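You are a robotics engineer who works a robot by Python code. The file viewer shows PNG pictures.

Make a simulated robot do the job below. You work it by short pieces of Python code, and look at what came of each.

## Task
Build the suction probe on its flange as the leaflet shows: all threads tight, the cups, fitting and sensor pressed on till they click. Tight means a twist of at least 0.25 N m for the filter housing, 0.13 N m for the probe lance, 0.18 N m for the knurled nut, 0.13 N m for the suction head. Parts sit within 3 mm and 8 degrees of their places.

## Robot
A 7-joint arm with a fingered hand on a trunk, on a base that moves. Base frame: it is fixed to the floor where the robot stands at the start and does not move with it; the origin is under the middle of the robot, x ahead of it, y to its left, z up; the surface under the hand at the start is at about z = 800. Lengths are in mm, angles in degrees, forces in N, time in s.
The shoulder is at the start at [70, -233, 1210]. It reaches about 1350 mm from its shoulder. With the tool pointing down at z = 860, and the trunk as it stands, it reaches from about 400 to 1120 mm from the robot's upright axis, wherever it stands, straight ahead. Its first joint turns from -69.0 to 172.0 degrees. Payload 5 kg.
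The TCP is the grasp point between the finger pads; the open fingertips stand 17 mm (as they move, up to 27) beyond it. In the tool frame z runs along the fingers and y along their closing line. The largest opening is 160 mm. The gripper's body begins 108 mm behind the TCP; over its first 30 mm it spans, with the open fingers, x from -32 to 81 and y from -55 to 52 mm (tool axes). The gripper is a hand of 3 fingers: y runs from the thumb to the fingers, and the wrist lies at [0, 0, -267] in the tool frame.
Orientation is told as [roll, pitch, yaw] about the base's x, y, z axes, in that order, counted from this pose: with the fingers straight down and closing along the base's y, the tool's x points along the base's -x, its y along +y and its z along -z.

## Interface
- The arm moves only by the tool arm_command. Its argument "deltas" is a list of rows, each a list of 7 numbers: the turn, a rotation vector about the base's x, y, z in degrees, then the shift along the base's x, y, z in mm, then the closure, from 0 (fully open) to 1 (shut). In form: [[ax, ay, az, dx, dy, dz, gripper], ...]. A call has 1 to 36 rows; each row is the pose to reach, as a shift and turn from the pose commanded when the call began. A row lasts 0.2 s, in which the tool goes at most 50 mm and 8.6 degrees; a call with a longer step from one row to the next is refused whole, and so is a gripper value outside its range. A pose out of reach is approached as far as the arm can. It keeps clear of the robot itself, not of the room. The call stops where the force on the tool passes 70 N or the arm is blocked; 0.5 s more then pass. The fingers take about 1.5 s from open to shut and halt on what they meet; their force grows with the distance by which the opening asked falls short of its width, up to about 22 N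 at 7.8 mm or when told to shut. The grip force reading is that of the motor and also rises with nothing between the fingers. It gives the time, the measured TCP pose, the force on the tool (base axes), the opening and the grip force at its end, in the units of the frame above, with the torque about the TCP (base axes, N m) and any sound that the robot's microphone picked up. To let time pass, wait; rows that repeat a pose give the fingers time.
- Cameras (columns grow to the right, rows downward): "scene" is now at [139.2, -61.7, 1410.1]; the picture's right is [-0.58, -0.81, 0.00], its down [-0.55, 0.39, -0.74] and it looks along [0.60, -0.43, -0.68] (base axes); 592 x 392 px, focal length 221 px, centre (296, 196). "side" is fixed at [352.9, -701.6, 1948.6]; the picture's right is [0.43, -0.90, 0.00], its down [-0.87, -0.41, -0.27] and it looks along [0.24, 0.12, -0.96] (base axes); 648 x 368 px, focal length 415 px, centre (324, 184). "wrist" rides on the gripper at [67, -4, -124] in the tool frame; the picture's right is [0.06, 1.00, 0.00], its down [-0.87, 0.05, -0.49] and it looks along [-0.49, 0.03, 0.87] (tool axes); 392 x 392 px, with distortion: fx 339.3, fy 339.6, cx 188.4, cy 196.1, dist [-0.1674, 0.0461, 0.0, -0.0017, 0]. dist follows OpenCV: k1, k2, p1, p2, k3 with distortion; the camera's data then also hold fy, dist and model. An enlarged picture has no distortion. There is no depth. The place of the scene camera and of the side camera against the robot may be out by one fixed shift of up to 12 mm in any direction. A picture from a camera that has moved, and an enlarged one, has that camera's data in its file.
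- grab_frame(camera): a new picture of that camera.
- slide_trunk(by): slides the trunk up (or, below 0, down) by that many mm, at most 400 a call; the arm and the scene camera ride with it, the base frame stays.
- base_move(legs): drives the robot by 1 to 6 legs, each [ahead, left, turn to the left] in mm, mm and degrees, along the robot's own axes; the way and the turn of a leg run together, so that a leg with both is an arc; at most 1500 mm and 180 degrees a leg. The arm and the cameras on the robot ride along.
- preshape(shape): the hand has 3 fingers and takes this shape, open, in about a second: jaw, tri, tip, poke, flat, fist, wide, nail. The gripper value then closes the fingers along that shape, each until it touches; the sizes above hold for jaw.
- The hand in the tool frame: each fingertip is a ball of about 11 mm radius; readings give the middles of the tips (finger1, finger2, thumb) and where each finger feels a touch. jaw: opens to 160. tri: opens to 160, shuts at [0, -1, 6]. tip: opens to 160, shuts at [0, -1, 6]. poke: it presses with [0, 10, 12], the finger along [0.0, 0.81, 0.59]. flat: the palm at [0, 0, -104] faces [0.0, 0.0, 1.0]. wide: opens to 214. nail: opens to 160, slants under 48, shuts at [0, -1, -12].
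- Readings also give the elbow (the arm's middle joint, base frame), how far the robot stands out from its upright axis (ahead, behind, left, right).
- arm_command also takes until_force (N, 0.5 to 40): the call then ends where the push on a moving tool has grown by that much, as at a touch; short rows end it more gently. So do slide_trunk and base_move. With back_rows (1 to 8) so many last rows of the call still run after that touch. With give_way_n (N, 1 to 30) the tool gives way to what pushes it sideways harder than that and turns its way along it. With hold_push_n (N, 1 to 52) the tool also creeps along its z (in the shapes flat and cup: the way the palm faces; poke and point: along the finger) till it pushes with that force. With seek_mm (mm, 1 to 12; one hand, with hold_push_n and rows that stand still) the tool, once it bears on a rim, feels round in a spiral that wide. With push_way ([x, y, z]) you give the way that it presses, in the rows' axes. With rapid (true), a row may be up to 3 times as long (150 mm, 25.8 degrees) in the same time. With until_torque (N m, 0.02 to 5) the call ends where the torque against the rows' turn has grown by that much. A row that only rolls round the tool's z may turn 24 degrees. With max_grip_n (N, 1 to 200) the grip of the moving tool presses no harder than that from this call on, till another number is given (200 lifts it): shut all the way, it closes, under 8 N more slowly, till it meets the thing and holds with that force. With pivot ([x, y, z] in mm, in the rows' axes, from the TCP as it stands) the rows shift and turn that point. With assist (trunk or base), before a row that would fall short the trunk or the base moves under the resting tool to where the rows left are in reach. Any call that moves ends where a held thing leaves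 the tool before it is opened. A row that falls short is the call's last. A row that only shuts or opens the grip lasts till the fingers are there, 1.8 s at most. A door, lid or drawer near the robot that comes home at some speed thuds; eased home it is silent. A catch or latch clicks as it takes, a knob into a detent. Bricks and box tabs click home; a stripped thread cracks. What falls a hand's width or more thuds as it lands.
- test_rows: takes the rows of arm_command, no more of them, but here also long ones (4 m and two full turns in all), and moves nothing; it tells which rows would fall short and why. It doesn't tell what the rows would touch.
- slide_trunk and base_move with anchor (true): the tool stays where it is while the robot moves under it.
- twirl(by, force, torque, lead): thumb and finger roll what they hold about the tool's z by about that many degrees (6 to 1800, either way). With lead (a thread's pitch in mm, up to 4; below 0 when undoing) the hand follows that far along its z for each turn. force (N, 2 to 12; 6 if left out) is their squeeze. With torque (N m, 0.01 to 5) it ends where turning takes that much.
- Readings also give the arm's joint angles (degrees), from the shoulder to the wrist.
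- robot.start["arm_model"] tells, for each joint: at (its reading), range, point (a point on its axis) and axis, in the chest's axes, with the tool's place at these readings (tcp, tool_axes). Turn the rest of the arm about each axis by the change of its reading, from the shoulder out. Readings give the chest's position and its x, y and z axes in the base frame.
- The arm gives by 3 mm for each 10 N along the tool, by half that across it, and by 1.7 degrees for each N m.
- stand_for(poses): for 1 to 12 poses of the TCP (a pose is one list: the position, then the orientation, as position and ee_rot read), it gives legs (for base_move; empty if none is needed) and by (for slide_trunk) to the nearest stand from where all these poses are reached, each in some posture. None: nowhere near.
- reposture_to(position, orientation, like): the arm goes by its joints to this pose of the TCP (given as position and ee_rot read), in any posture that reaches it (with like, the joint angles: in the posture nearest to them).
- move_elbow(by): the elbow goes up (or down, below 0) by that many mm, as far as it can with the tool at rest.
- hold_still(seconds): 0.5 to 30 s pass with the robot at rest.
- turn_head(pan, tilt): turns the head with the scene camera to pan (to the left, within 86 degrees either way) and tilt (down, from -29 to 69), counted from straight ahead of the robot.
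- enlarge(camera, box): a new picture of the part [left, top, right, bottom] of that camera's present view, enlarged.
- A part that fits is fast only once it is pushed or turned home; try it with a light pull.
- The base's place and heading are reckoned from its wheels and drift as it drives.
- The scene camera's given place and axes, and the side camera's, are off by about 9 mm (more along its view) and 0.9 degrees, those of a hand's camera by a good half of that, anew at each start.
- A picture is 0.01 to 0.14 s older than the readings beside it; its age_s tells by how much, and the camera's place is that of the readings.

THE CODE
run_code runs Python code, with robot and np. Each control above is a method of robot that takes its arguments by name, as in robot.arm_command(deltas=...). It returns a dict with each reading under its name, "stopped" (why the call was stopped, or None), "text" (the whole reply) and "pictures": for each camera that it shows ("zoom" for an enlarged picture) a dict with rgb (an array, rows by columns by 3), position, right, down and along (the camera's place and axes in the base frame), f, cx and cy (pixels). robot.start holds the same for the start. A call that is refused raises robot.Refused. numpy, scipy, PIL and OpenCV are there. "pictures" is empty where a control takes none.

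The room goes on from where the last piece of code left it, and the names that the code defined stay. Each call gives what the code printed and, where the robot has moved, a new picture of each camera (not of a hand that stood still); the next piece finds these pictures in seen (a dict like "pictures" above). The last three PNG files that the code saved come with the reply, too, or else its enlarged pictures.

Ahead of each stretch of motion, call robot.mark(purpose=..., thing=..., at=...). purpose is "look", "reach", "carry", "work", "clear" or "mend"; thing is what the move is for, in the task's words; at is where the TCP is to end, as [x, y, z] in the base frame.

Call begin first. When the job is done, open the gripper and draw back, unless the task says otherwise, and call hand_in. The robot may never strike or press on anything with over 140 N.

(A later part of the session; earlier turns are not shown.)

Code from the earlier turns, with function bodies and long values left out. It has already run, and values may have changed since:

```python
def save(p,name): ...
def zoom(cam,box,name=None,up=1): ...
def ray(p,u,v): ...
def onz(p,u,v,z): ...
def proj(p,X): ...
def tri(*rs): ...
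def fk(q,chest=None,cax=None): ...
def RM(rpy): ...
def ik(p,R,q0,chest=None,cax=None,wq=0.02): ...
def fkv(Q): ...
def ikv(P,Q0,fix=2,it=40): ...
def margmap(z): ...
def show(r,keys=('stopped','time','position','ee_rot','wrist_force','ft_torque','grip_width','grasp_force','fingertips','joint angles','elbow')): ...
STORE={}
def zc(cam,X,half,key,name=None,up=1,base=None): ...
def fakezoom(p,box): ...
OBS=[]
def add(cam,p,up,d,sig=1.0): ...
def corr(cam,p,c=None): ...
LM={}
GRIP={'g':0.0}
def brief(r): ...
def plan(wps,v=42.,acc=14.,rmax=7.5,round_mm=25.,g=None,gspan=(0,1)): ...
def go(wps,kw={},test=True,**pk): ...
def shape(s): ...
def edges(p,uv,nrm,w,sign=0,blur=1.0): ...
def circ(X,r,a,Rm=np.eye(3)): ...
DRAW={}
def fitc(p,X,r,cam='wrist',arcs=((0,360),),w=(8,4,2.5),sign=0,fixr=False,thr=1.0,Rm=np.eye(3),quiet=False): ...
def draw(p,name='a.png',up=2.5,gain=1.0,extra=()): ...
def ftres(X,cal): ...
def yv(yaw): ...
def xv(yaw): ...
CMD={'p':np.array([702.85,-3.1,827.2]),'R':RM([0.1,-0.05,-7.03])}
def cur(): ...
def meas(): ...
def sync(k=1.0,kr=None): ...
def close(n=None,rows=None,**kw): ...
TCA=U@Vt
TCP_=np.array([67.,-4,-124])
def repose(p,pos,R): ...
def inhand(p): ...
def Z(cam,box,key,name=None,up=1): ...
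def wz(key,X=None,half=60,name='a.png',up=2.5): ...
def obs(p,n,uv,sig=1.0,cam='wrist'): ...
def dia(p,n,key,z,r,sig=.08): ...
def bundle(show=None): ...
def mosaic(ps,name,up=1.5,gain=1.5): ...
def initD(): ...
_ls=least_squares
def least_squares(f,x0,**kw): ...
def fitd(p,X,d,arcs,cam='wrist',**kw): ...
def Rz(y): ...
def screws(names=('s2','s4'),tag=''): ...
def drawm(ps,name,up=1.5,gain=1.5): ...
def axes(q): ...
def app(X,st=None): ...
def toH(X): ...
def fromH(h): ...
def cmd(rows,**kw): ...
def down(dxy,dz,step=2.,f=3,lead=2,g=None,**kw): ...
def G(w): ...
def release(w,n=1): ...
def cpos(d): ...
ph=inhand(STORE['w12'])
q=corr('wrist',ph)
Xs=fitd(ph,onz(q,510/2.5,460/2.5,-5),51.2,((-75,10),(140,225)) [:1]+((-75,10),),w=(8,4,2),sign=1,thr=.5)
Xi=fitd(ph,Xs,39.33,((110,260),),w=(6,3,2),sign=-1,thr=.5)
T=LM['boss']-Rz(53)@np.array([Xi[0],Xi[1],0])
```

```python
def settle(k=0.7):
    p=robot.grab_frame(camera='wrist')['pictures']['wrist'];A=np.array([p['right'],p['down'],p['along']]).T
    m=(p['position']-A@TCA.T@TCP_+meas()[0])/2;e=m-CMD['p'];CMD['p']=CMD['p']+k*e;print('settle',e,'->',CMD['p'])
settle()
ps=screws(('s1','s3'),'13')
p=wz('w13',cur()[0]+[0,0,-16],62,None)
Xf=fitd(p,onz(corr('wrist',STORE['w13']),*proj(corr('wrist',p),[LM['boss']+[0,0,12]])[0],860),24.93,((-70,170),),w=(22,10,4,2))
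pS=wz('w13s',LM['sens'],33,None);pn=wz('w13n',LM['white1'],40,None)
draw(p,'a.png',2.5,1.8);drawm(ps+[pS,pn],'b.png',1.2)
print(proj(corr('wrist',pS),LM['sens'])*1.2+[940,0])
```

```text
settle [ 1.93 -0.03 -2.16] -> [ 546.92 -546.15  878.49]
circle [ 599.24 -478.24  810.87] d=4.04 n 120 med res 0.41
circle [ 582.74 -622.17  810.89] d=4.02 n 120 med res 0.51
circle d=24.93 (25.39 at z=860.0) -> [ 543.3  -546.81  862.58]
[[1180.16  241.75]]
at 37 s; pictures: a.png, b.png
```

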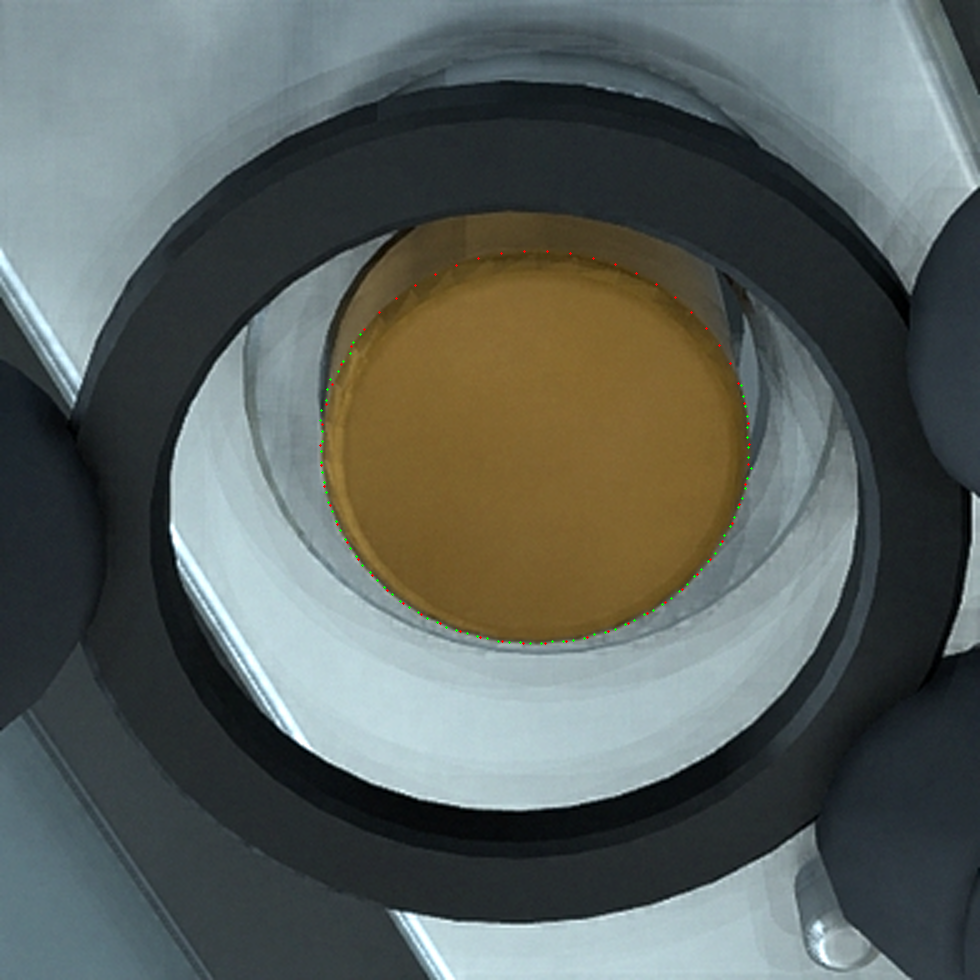

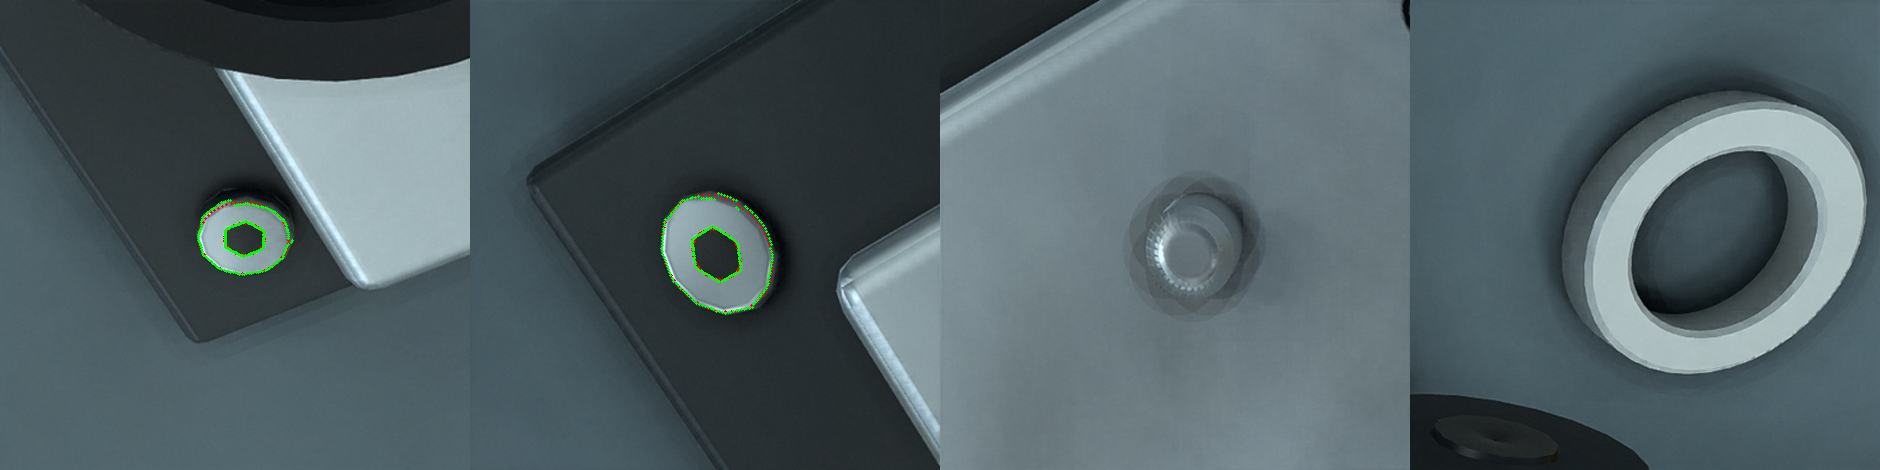

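```python
obs(pS,'sens',(250/1.2,254/1.2),1.5)
X,r_,uv=fitc(pn,onz(corr('wrist',pn),317/1.2,238/1.2,807),15.2,w=(5,3),sign=-1);obs(pn,'white1',uv,1.5);DRAW.clear()
X,r_,uv=fitc(p,LM['boss'],18.2,arcs=((-45,20),(80,150)),w=(8,4,2),sign=1,thr=.3)
X2,r2,uv2=fitc(p,X,18.2,arcs=((-45,20),(80,150)),w=(3,2),sign=-1,thr=.3)
obs(p,'boss',uv2,1.5)
bundle(show=('boss','s1','s2','s3','s4','sens','air','white1','seal','housing','washer','cup3'))
hb=toH(app(LM['boss']));print('boss in hand',hb)
ph=inhand(p)
Xi=fitd(ph,Xi,39.33,((110,260),),w=(6,3,2),sign=-1,thr=.5)
Xs=fitd(ph,Xi,51.2,((-70,15),),w=(6,3,2),sign=1,thr=.5)
Xlo,_,_=fitc(ph,Xi-[0,0,3.5],19.66,arcs=((-70,70),),w=(6,3,2),sign=-1,thr=.5)
q=corr('wrist',ph);a=np.radians(np.arange(0,360,4.))
DRAW[id(ph)]=DRAW[id(ph)]+DRAW.pop(id(p))
draw(ph,'a.png',3,2,extra=[proj(q,circ(hb,18.2,a))])
```

```text
circle [ 446.35 -498.59  807.  ] d=31.77 n 120 med res 0.15
circle [ 545.85 -544.62  847.71] d=34.36 n 46 med res 0.43
circle [ 545.93 -544.3   847.71] d=36.30 n 23 med res 0.43
air      [ 549.77 -495.93  844.53] +- [0.7 0.6 1.4]
boss     [ 544.54 -545.07  847.71] +- [0.7 0.5 1.6]
cup3     [ 713.99 -450.75  832.53] +- [0.7 0.6 1.5]
housing  [ 559.95 -695.61  830.89] +- [1.  0.9 2.1]
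s1       [ 598.68 -479.03  811.01] +- [0.7 0.7 1.3]
s2       [ 505.85 -468.01  810.97] +- [0.6 0.6 1.3]
s3       [ 582.13 -622.42  811.03] +- [0.7 0.6 1.3]
s4       [ 488.55 -610.99  811.01] +- [0.6 0.6 1.3]
seal     [ 729.32 -523.59  819.14] +- [0.8 0.6 1.4]
sens     [ 537.74 -594.71  844.56] +- [0.6 0.5 1.4]
washer   [ 761.68 -439.08  810.69] +- [0.9 0.7 1.6]
white1   [ 446.05 -498.61  806.16] +- [0.8 0.7 1.4]
side [ 1.4  -2.6  -2.91  0.05 -0.66 -0.83] +- [4.7  4.16 2.94 0.2  0.23 0.1 ]
scene [-2.76 -1.51 30.31 -0.78  0.77  0.52] +- [2.86 4.16 2.57 0.26 0.18 0.12]
wrist [ 0.36  1.    0.31  0.16 -0.09 -0.19] +- [0.51 0.49 1.1  0.14 0.15 0.11]
station 18.3 [ 0.07  0.39  0.64 -0.09  0.03  0.01]
station 19.8 [ 1.19 -0.04  0.4   0.05  0.13  0.05]
station 21.5 [ 0.4  -0.23 -0.93  0.07  0.07 -0.  ]
station 22.8 [-0.72  0.14 -0.66  0.02 -0.08 -0.05]
station 29.5 [-0.27  0.52  0.08 -0.05 -0.05  0.  ]
station 37.2 [ 0.08 -0.55  0.18  0.01 -0.02 -0.01]
{'bossTop': np.float64(36.36), 'filt': np.float64(24.91), 'green': np.float64(34.7), 'sealO': np.float64(51.18), 'cupO': np.float64(21.49)} rms 0.4866751777086669 max 2.9855707000040184
boss in hand [ -0.13   2.56 -30.33]
circle d=39.33 (39.23 at z=-8.2) -> [-0.27  1.56 -8.58]
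circle d=51.20 (50.65 at z=-8.6) -> [  0.59   1.84 -10.02]
circle [ -0.06   1.61 -12.08] d=38.77 n 47 med res 0.25
at 37 s; pictures: a.png
```

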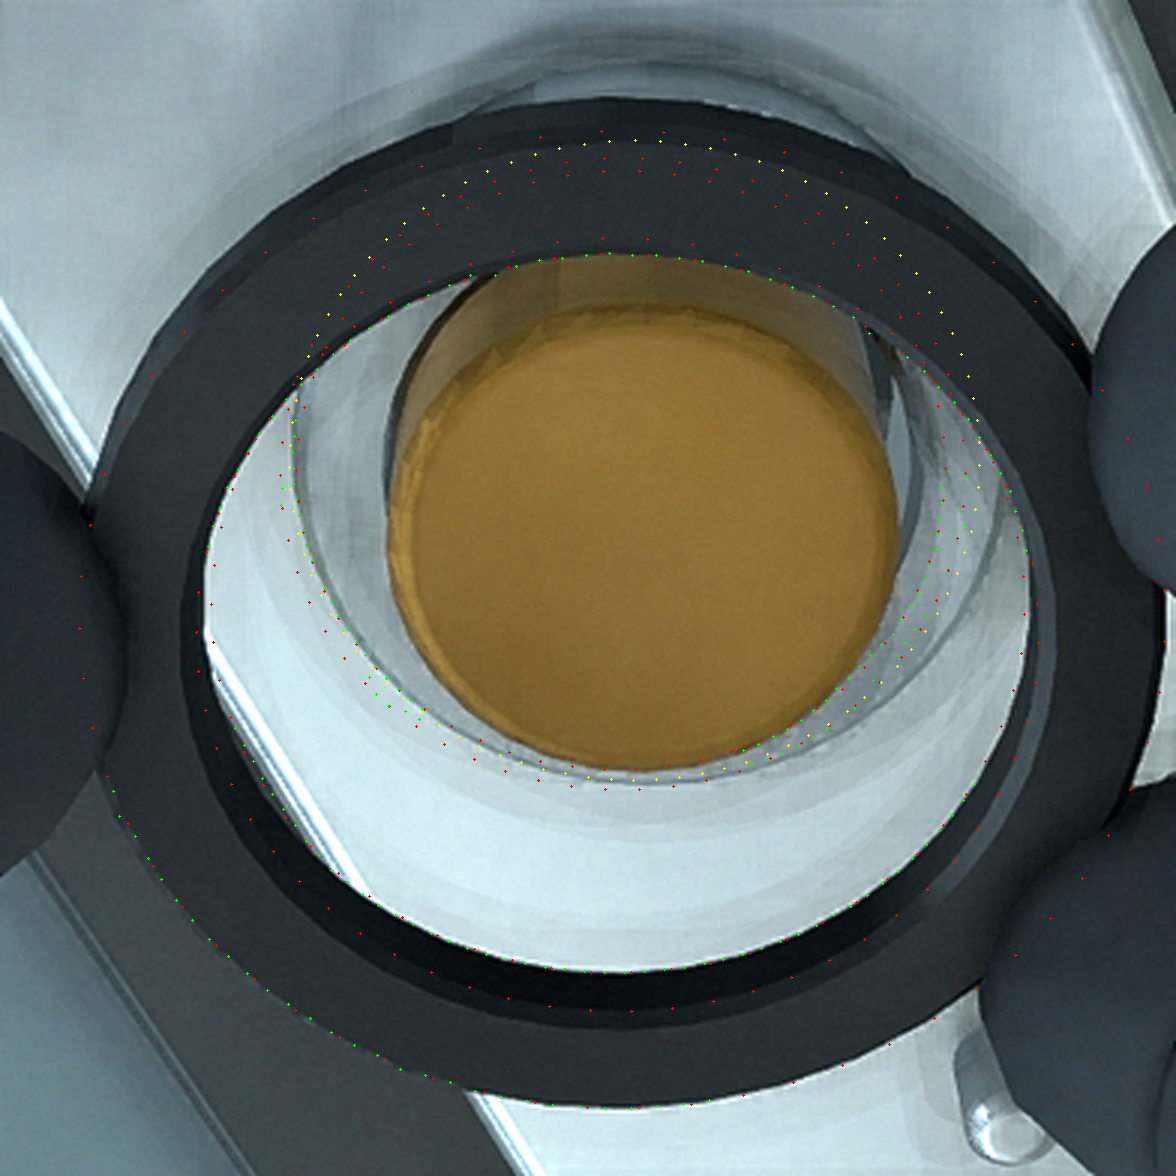

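```python
OBS[:]=[o for o in OBS if not(o[1] is p and o[2]=='boss')]
def ptsfit(p,pts,z,up=1,r=None,cam='wrist'):
    q=corr(cam,p);X=np.array([onz(q,u/up,v/up,z) for u,v in pts])
    f=lambda x:np.linalg.norm(X[:,:2]-x[:2],axis=1)-(x[2] if r is None else r)
    s=_ls(f,np.r_[X[:,:2].mean(0),10]);print('ptsfit',s.x[:2],'d=%.2f'%(2*(s.x[2] if r is None else r)),s.fun);return np.r_[s.x[:2],z]
hb=ptsfit(ph,[(290,470),(1000,500),(640,785),(370,665),(900,690)],-30.6,3)
d=fromH(hb-np.array([-0.2,1.6,0]))-cur()[0];print(d)
r=down(d,26,2.2,2.5,lead=3)
p=wz('w14',cur()[0]+[0,0,-10],85)
```

```text
ptsfit [-0.31  3.23] d=37.71 [ 0.03 -0.06 -0.06 -0.01  0.11]
[ -1.37   0.89 -30.6 ]
time: 40.0 | position: [543.8, -545.6, 858.4] | ee_rot: [0.2, -0.1, 53.0] | wrist_force: [0.0, 0.5, -0.4] | ft_torque: [-0.02, 0.02, -0.01] | grip_width: 42.1 | grasp_force: 5.5 | fingertips: [[15.3, 30.5, 6.3], [-15.2, 32.5, 6.7], [0.3, -30.9, 5.5]] | touch: [[11.0, 24.4, 9.8], [-11.4, 24.2, 7.2], [-0.5, -22.2, 4.9]] | joint angles: [94.8, 46.8, -123.2, 122.9, -62.8, -12.8, 8.9] | elbow: [388.6, -884.7, 1417.5] | joints allow a turn about the tool's z of: [160.0, -180.0] | stopped in row 12: the force on the tool changed by as much as was asked; the commanded pose now lies on the row's line, as far along as the tool got
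   meas-cmd [-1.76 -0.34  5.91] [0.2 0.1 0. ] stopped: stopped in row 12: the force on the tool changed by as much as was asked; the commanded pose now lies on the row's line, as far along as the tool got
at 40 s; pictures: scene, wrist, side, a.png
```

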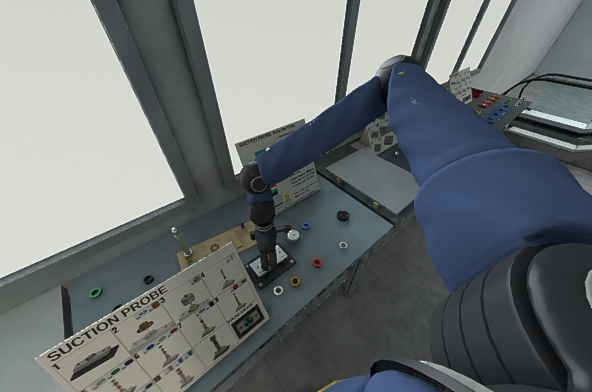

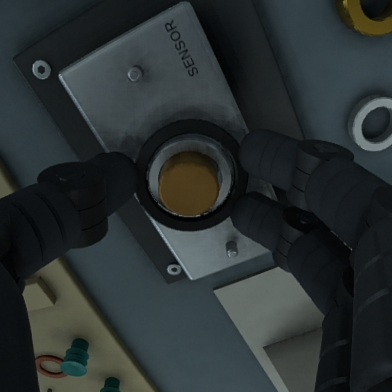

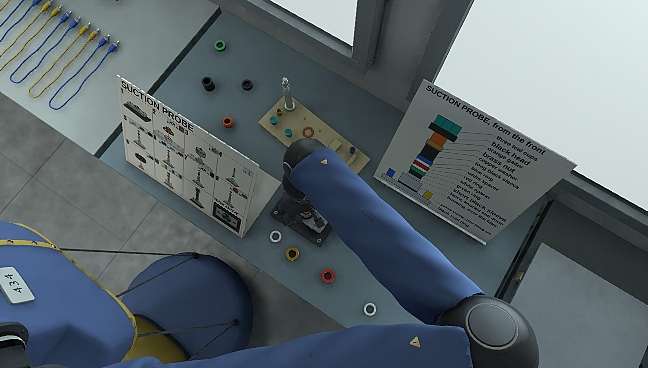

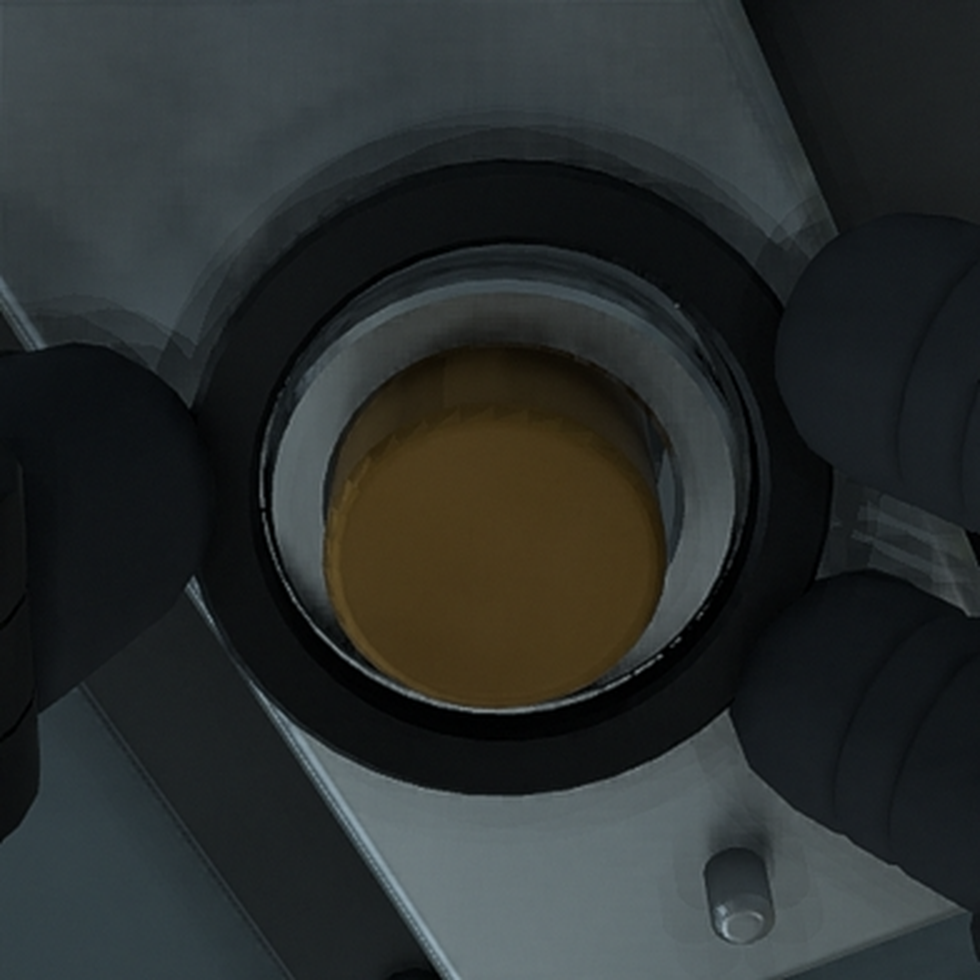

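```python
ps=screws(('s1','s3'),'14');DRAW.clear()
p=wz('w14',cur()[0]+[0,0,-10],64,None);ph=inhand(p)
draw(ph,'a.png',3,3)
zc('scene',[543,-548,850],18,'sc14','b.png',2)
bundle(show=('boss',));print(toH(app(LM['boss'])))
```

```text
circle [ 600.51 -477.99  811.01] d=4.01 n 120 med res 0.47
circle [ 583.7  -621.18  811.03] d=4.01 n 120 med res 0.56
boss     [ 544.02 -544.86  848.29] +- [0.8 0.5 2. ]
side [ 0.94 -1.73 -2.26  0.11 -0.65 -0.84] +- [4.7  4.15 2.92 0.2  0.23 0.1 ]
scene [-2.27 -0.59 30.52 -0.73  0.72  0.55] +- [2.84 4.13 2.56 0.26 0.18 0.12]
wrist [ 0.24  0.87  0.03  0.12 -0.02 -0.17] +- [0.51 0.48 1.05 0.14 0.15 0.11]
station 19.8 [ 1.28 -0.    0.46  0.04  0.15  0.04]
station 21.5 [ 0.48 -0.19 -0.86  0.06  0.09 -0.01]
station 22.8 [-0.63  0.18 -0.6   0.01 -0.07 -0.05]
station 29.5 [-0.15  0.5   0.14 -0.06 -0.03  0.01]
station 37.2 [-0.25 -0.05  0.47 -0.02 -0.05  0.05]
station 40.0 [ 0.34 -0.71 -0.84  0.08  0.04  0.01]
{'bossTop': np.float64(36.25), 'filt': np.float64(24.91), 'green': np.float64(34.68), 'sealO': np.float64(51.1), 'cupO': np.float64(21.47)} rms 0.4097710770880271 max 2.669290996114455
[  0.64   1.1  -10.39]
at 40 s; pictures: a.png, b.png
```

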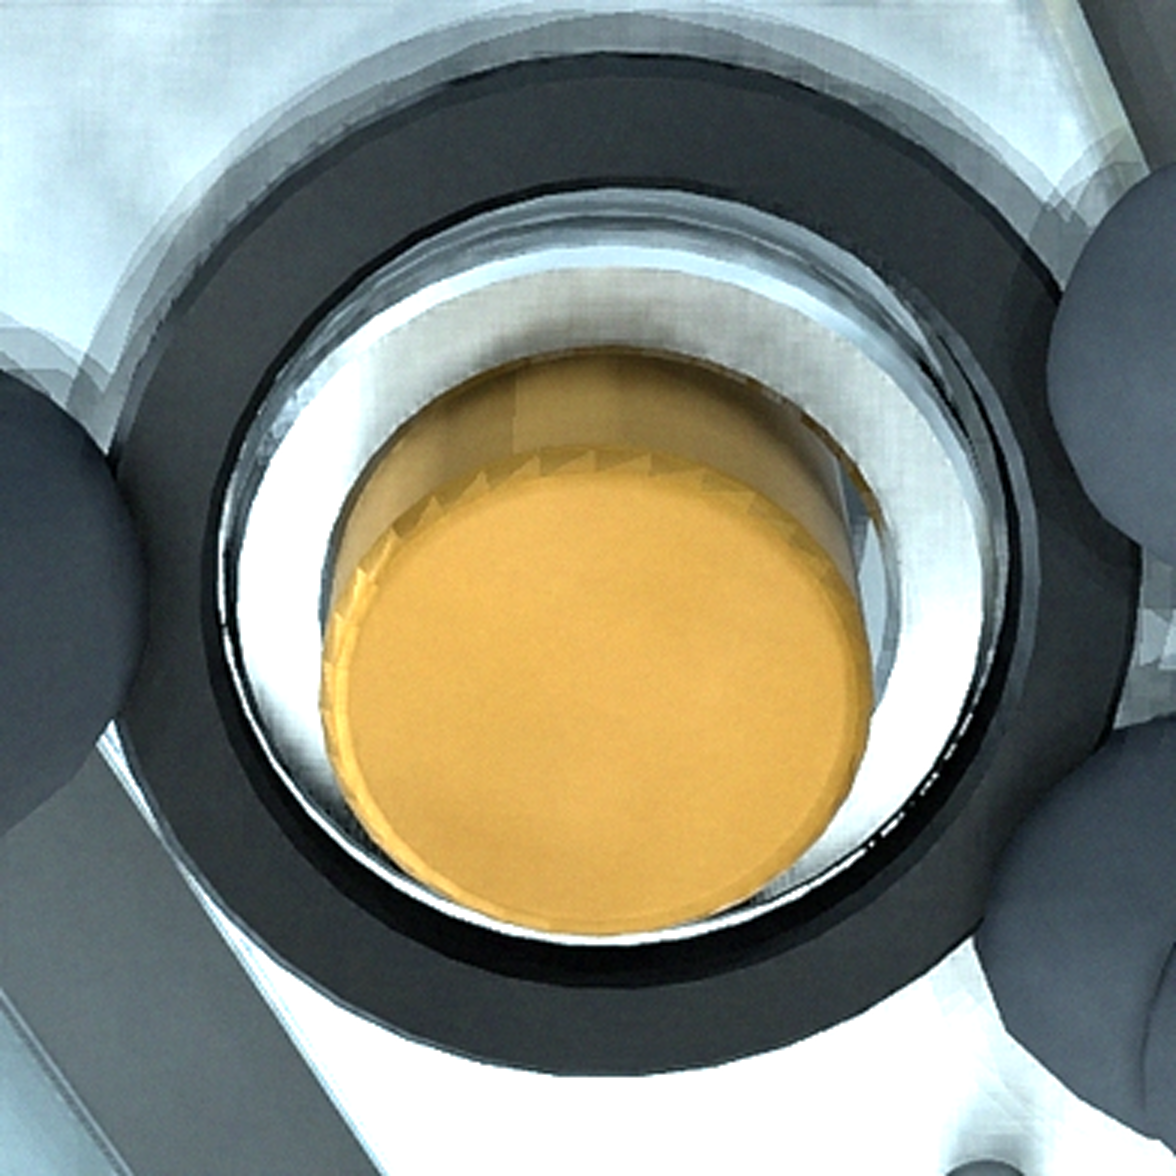

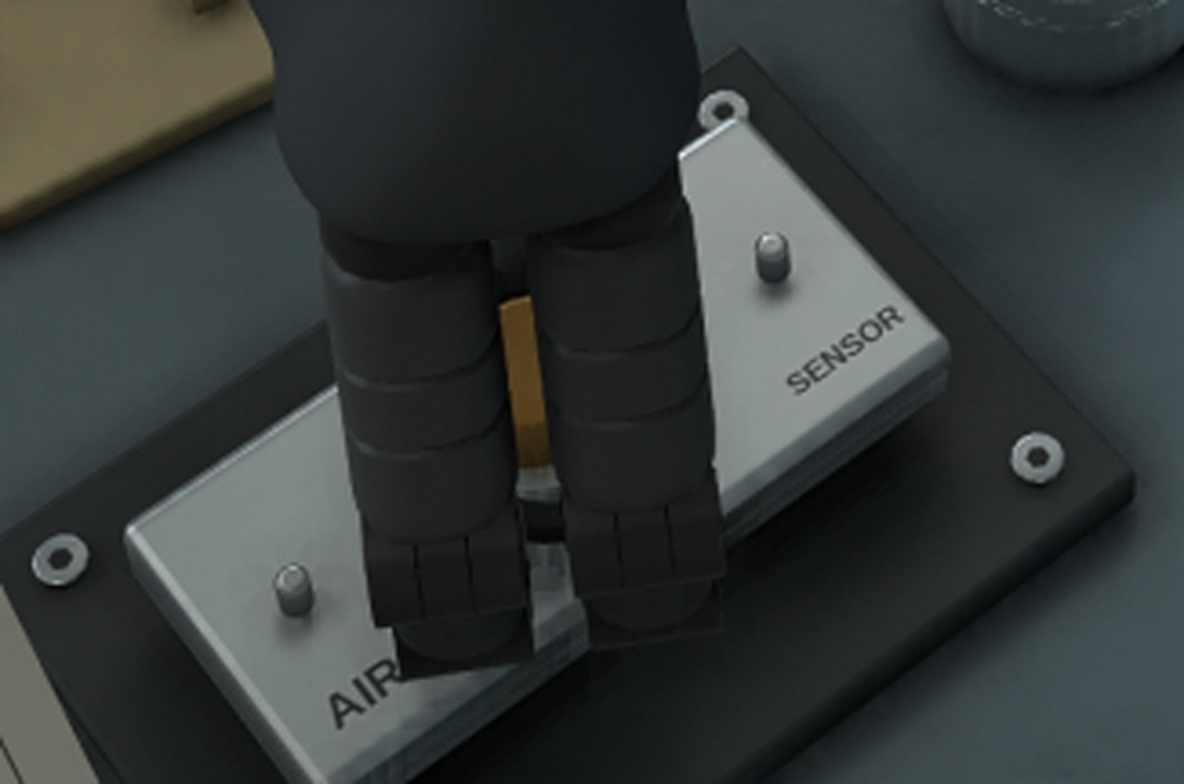

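```python
def tiltfit(p,pts,d,x0,up=1,cam='wrist'):
    q=corr(cam,p);rs=[ray(q,u/up,v/up) for u,v in pts]
    def f(x):
        n=np.array([np.sin(x[3]),np.sin(x[4]),1.]);n[2]=np.sqrt(1-n[0]**2-n[1]**2)
        return [np.linalg.norm(o+dd*((x[:3]-o)@n)/(dd@n)-x[:3])-d/2 for o,dd in rs]
    s=_ls(f,np.r_[x0[:3],np.radians(x0[3:])]);print('tiltfit',s.x[:3],np.degrees(s.x[3:]),np.round(s.fun,2));return s.x
x=tiltfit(ph,[(620,187),(400,262),(270,392),(218,590),(258,760),(400,893),(600,946),(780,905),(930,793),(1016,570),(930,322),(780,215)],38.9,np.array([0,1.5,-12,-12,0]),3)
```

```text
tiltfit [-1.01  1.7  -8.72] [-5.66  6.12] [ 0.13 -0.11  0.02 -0.1   0.19 -0.1  -0.01 -0.05  0.11 -0.03 -0.09  0.03]
at 40 s; pictures: none, as the robot has not moved
```

```python
p11=STORE['w11'];Xc=np.array([728.8,-523.0,819.3])
a1=fitc(p11,Xc,20.2,arcs=((-110,50),),w=(3,2),sign=1,thr=.15)
a2=fitc(p11,Xc,25,arcs=((90,220),),w=(3,2),sign=-1,thr=.15);draw(p11,'b.png',2.5,4)
def multifit(p,sets,x0,up=1,cam='wrist',fixy=False):
    q=corr(cam,p)
    def f(x):
        n=np.array([np.sin(x[3]),np.sin(x[4]),1.]);n[2]=np.sqrt(1-n[0]**2-n[1]**2);r=[]
        for pts,d,dz in sets:
            c=x[:3]+n*dz
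            for u,v in pts:
                o,dd=ray(q,u/up,v/up);r.append(np.linalg.norm(o+dd*((c-o)@n)/(dd@n)-c)-d/2)
        return r+[x[4]*(100 if fixy else 0)]
    s=_ls(f,np.r_[x0[:3],np.radians(x0[3:])]);print('fit',s.x[:3],np.degrees(s.x[3:]),np.round(s.fun,2));return s.x
sets=[([(620,187),(400,262),(270,392),(218,590),(258,760),(400,893),(600,946),(780,905),(930,793),(1016,570),(930,322),(780,215)],38.9,-3.7),
      ([(202,590),(600,988),(1040,600),(320,880),(880,885)],2*a1[1],0),
      ([(600,1076),(1136,620),(250,958),(900,985)],2*a2[1],0),([(620,68),(400,120),(850,118)],2*a2[1],0)]
for t in (-5,-15,-25): x=multifit(ph,sets,np.array([0,1.5,-8,t,0]),3)
x=multifit(ph,sets,np.array([0,1.5,-8,-15,0]),3,fixy=True)
```

```text
circle [ 729.02 -522.83  819.3 ] d=40.84 n 54 med res 0.08
circle [ 728.91 -522.75  819.3 ] d=49.92 n 44 med res 0.08
fit [-1.11  2.01 -6.79] [-9.36  6.43] [-0.23 -0.45 -0.11 -0.01  0.32 -0.06 -0.04  0.03  0.41  0.41  0.06 -0.14 -0.21 -0.35 -0.28 -0.16 -0.64 -0.02  0.1   0.59 -0.01  0.24  0.35 -0.05  0.  ]
fit [-1.11  2.01 -6.79] [-9.36  6.43] [-0.23 -0.45 -0.11 -0.01  0.32 -0.06 -0.04  0.03  0.41  0.41  0.06 -0.14 -0.21 -0.35 -0.28 -0.16 -0.64 -0.02  0.1   0.59 -0.01  0.24  0.35 -0.05  0.  ]
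fit [-1.11  2.01 -6.79] [-9.36  6.43] [-0.23 -0.45 -0.11 -0.01  0.32 -0.06 -0.04  0.03  0.41  0.41  0.06 -0.14 -0.21 -0.35 -0.28 -0.16 -0.64 -0.02  0.1   0.59 -0.01  0.24  0.35 -0.05  0.  ]
fit [-0.71  1.42 -7.87] [-10.94   0.07] [-0.21 -0.7  -0.33  0.05  0.64  0.22 -0.09 -0.32 -0.01  0.34  0.35  0.09 -0.57 -0.29  0.01  0.   -0.72 -0.01  0.19  0.94 -0.33  0.17 -0.09  0.28  0.13]
at 40 s; pictures: b.png
```

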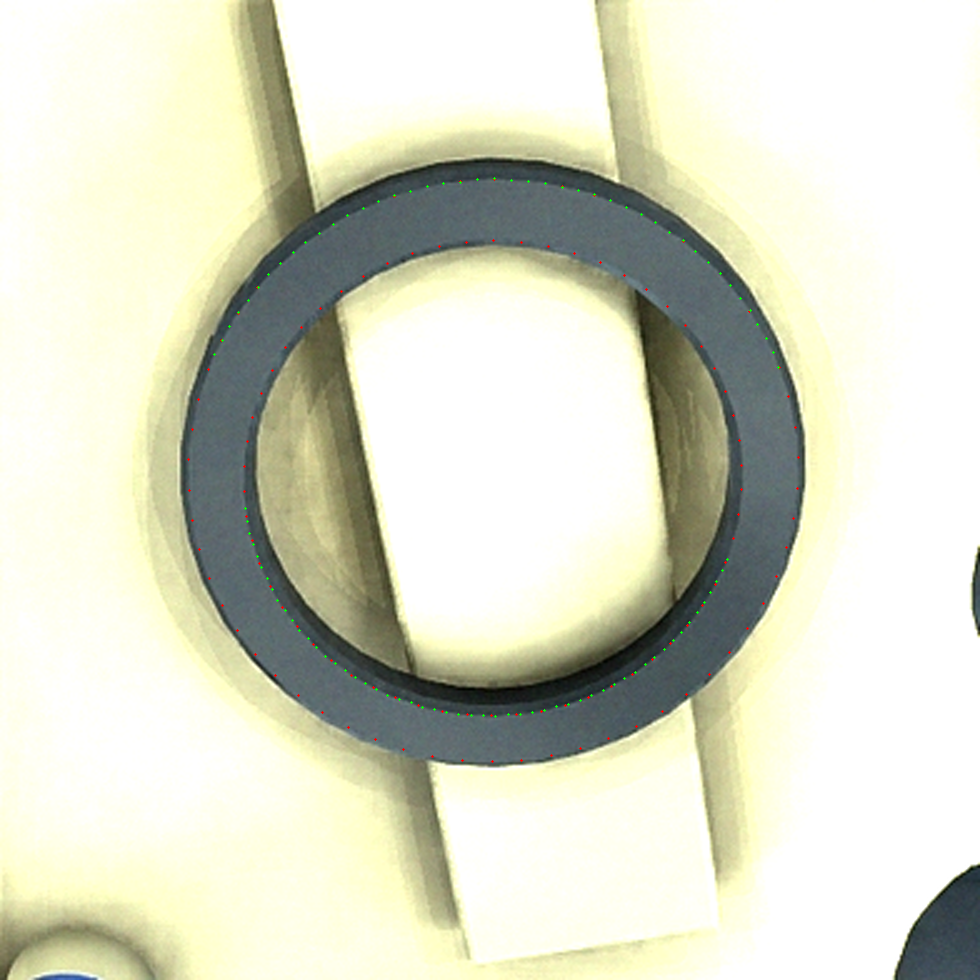

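```python
d=fromH([1.1,-0.4,0])-cur()[0];g=GRIP['g']
r=cmd([[0,0,0,d[0]*.5,d[1]*.5,0,g],[0,0,0,d[0],d[1],-.3,g],[0,0,0,d[0],d[1],-1.2,g],[0,0,0,d[0],d[1],-2,g]],until_force=2.5)
p=wz('w15',cur()[0]+[0,0,-10],64,None);draw(p,'a.png',2.5,2.5)
```

```text
time: 41.4 | position: [545.3, -545.8, 856.5] | ee_rot: [0.2, -0.1, 53.0] | wrist_force: [0.6, 0.6, 1.0] | ft_torque: [-0.01, -0.04, 0.02] | grip_width: 42.8 | grasp_force: 5.9 | fingertips: [[15.3, 30.5, 6.3], [-14.3, 30.5, 5.6], [0.3, -30.9, 5.5]] | touch: [[10.9, 25.1, 10.6], [-11.1, 24.4, 5.5], [1.2, -24.8, 6.0]] | joint angles: [94.7, 46.7, -123.1, 122.7, -62.8, -12.9, 8.9] | elbow: [387.5, -885.5, 1418.6] | joints allow a turn about the tool's z of: [160.0, -180.0] | stopped in row 4: the force on the tool changed by as much as was asked; the commanded pose now lies on the row's line, as far along as the tool got
   meas-cmd [-1.24 -1.18  0.1 ] [0.2 0.1 0. ] stopped: stopped in row 4: the force on the tool changed by as much as was asked; the commanded pose now lies on the row's line, as far along as the tool got
at 41 s; pictures: scene, wrist, side, a.png
```

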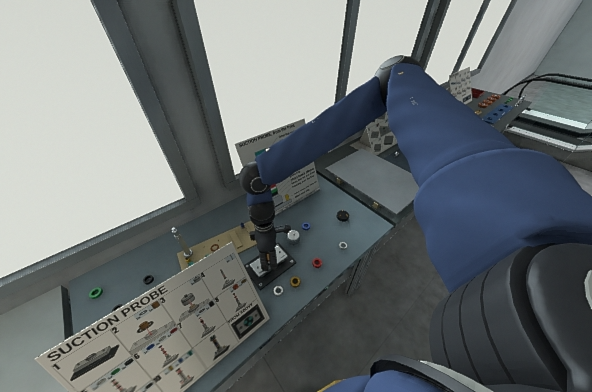

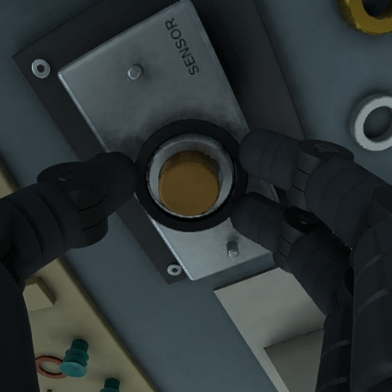

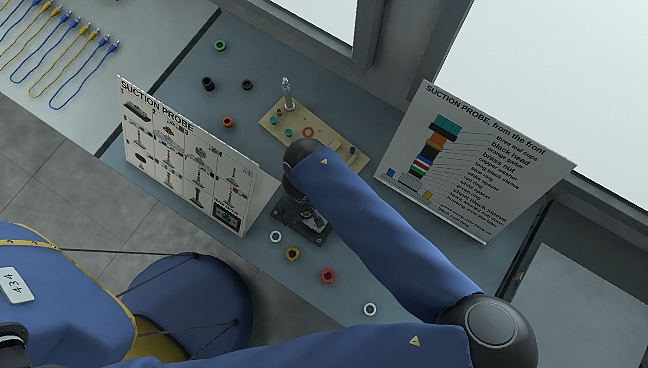

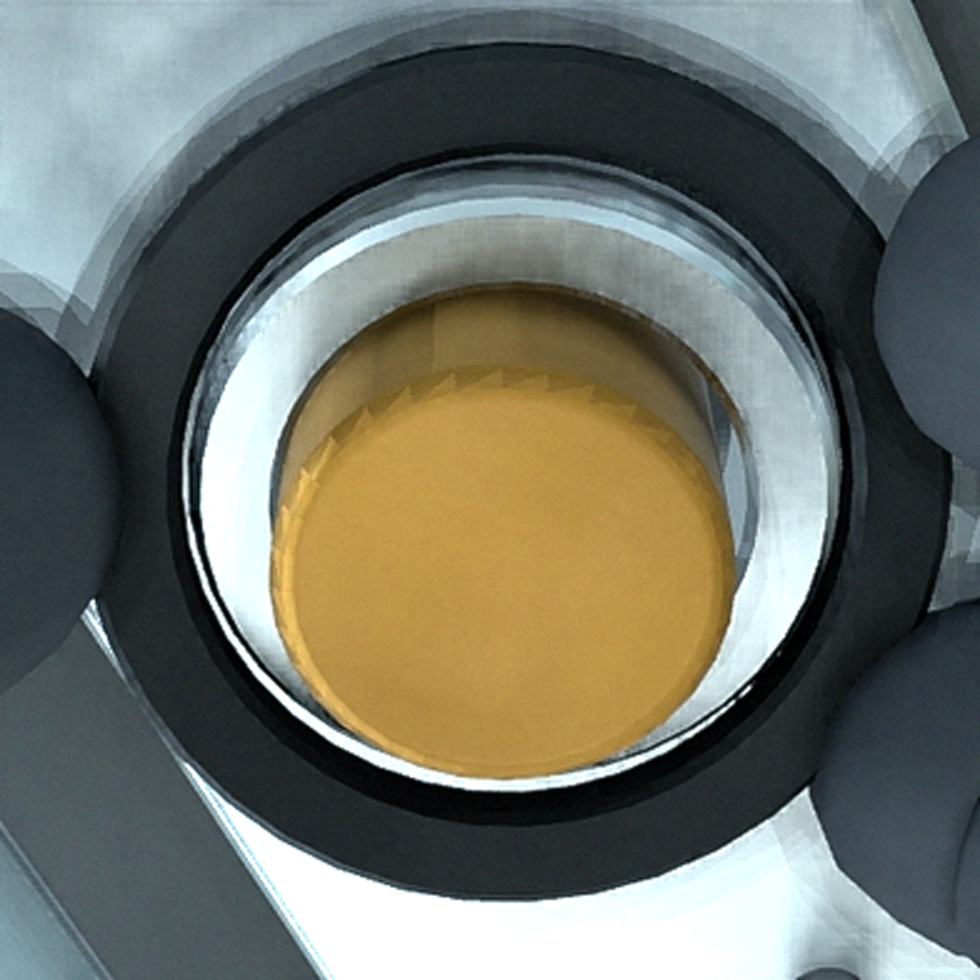

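```python
robot.mark(purpose='clear',thing='seal ring',at=cur()[0].tolist())
r=cmd(release(58))
p=wz('w16',cur()[0]+[0,0,-14],70,None);draw(p,'a.png',2.5,2.5)
```

```text
time: 42.6 | position: [545.3, -545.9, 856.3] | ee_rot: [0.2, -0.1, 53.0] | wrist_force: [-0.2, 0.5, -0.5] | mean force: [-0.11, -0.28, 0.9] | ft_torque: [0.0, 0.02, -0.02] | grip_width: 58.5 | grasp_force: 0.1 | fingertips: [[14.8, 40.1, 6.2], [-13.8, 39.1, 5.5], [0.0, -41.3, 5.4]] | joint angles: [94.7, 46.7, -123.1, 122.7, -62.7, -12.9, 8.8] | elbow: [387.5, -885.5, 1418.6] | joints allow a turn about the tool's z of: [160.0, -180.0]
   meas-cmd [-1.24 -1.28 -0.2 ] [0.2 0.1 0. ] stopped: None
at 43 s; pictures: scene, wrist, side, a.png
```

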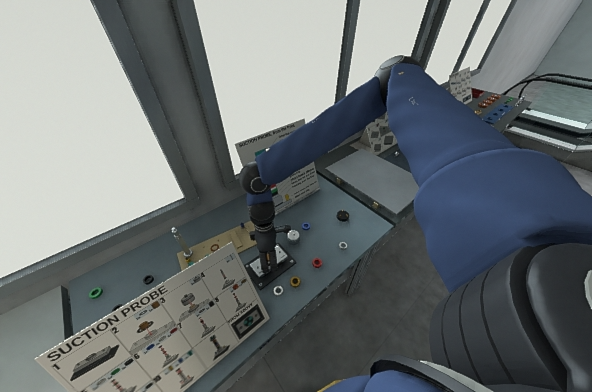

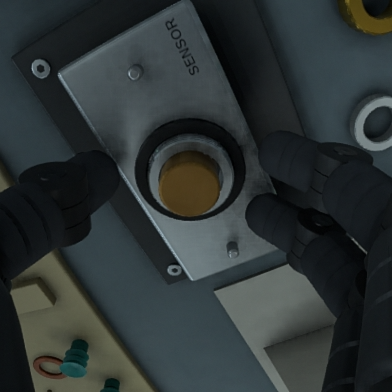

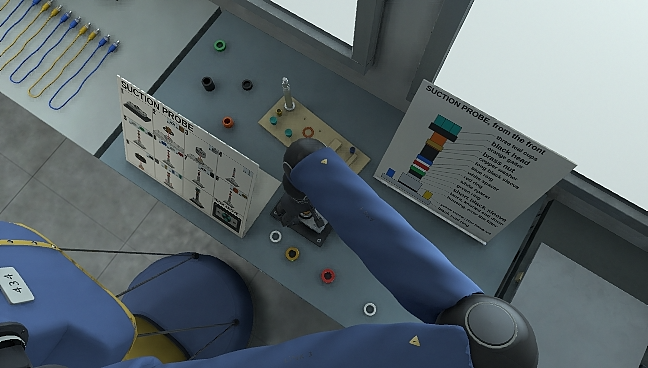

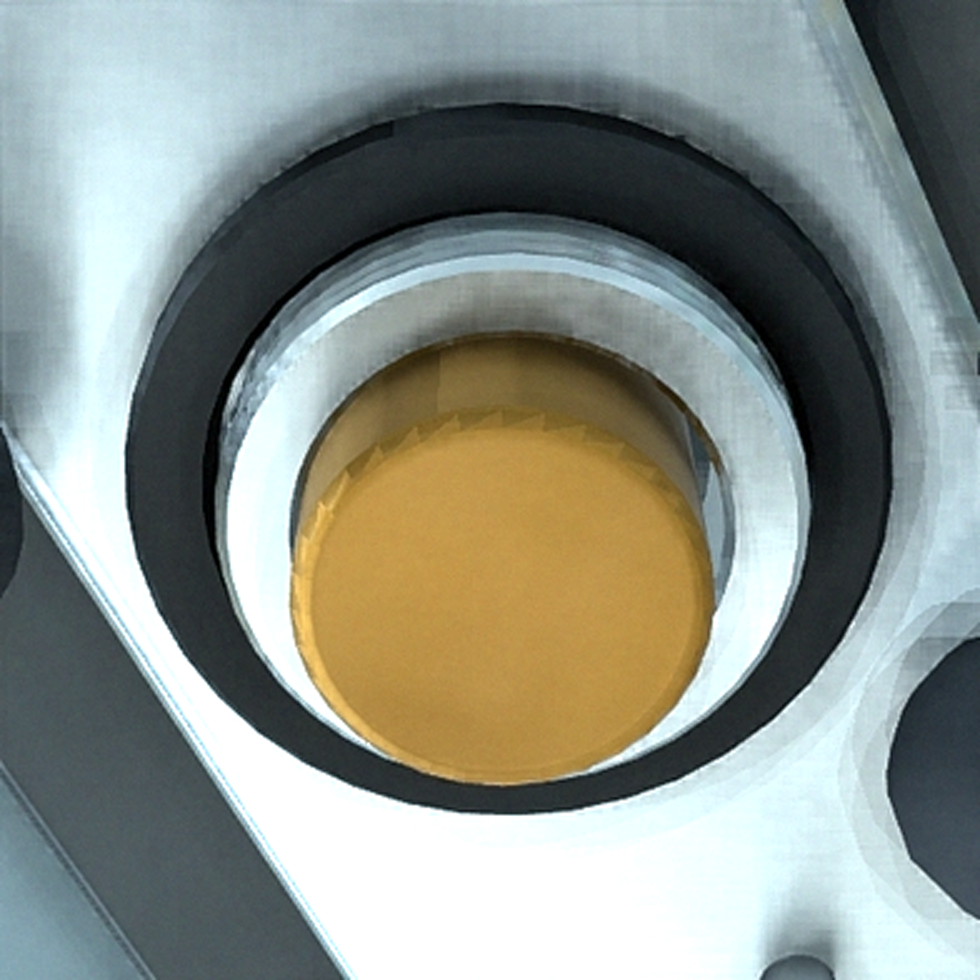

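```python
p=STORE['w16'];ph=inhand(p);q=corr('wrist',ph)
Xs=fitd(ph,onz(q,508/2.5,470/2.5,-14),51.2,((-85,85),),w=(10,4,2),sign=1,thr=.5)
Xf=fitd(ph,onz(q,503/2.5,595/2.5,6),24.93,((-60,100),),w=(8,4,2))
Xb=fitd(ph,onz(q,513/2.5,520/2.5,-8),36.3,((120,240),),w=(8,4,2),sign=1,thr=.5);draw(ph,'c.png',2.5,2)
T=LM['housing']-cpos(52)*yv(120);T[2]=880
robot.mark(purpose='reach',thing='filter housing',at=[T[0],T[1],827])
r=go([(cur()[0]+[0,0,45],58),((553,-630,905),90),(T,120)],g=G(64),round_mm=14,v=36)
settle()
p=wz('w17',LM['housing'],75)
zc('scene',[543,-548,850],18,'sc17','b.png',2)
```

```text
circle d=51.20 (50.37 at z=-14.0) -> [  1.07   1.35 -16.28]
circle d=24.93 (24.59 at z=6.0) -> [-1.61  0.71  4.35]
circle d=36.30 (36.33 at z=-8.0) -> [ 0.25  1.56 -7.87]
time: 45.9 | position: [558.6, -692.9, 881.4] | ee_rot: [0.3, -0.2, 120.0] | wrist_force: [0.6, 0.1, -0.4] | ft_torque: [0.0, -0.01, -0.02] | grip_width: 63.6 | grasp_force: 0.0 | fingertips: [[15.7, 42.2, 6.2], [-15.0, 41.3, 6.5], [0.4, -43.9, 4.9]] | joint angles: [97.3, 59.7, -122.1, 115.8, -65.3, -7.7, -76.7] | elbow: [277.0, -948.9, 1429.0] | joints allow a turn about the tool's z of: [250.0, -90.0]
   meas-cmd [-3.2   1.26  1.4 ] [0.02 0.36 0.  ] stopped: None
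settle [-2.99  1.15  2.04] -> [ 559.71 -693.36  881.43]
at 46 s; pictures: scene, wrist, side, c.png, a.png, b.png
```

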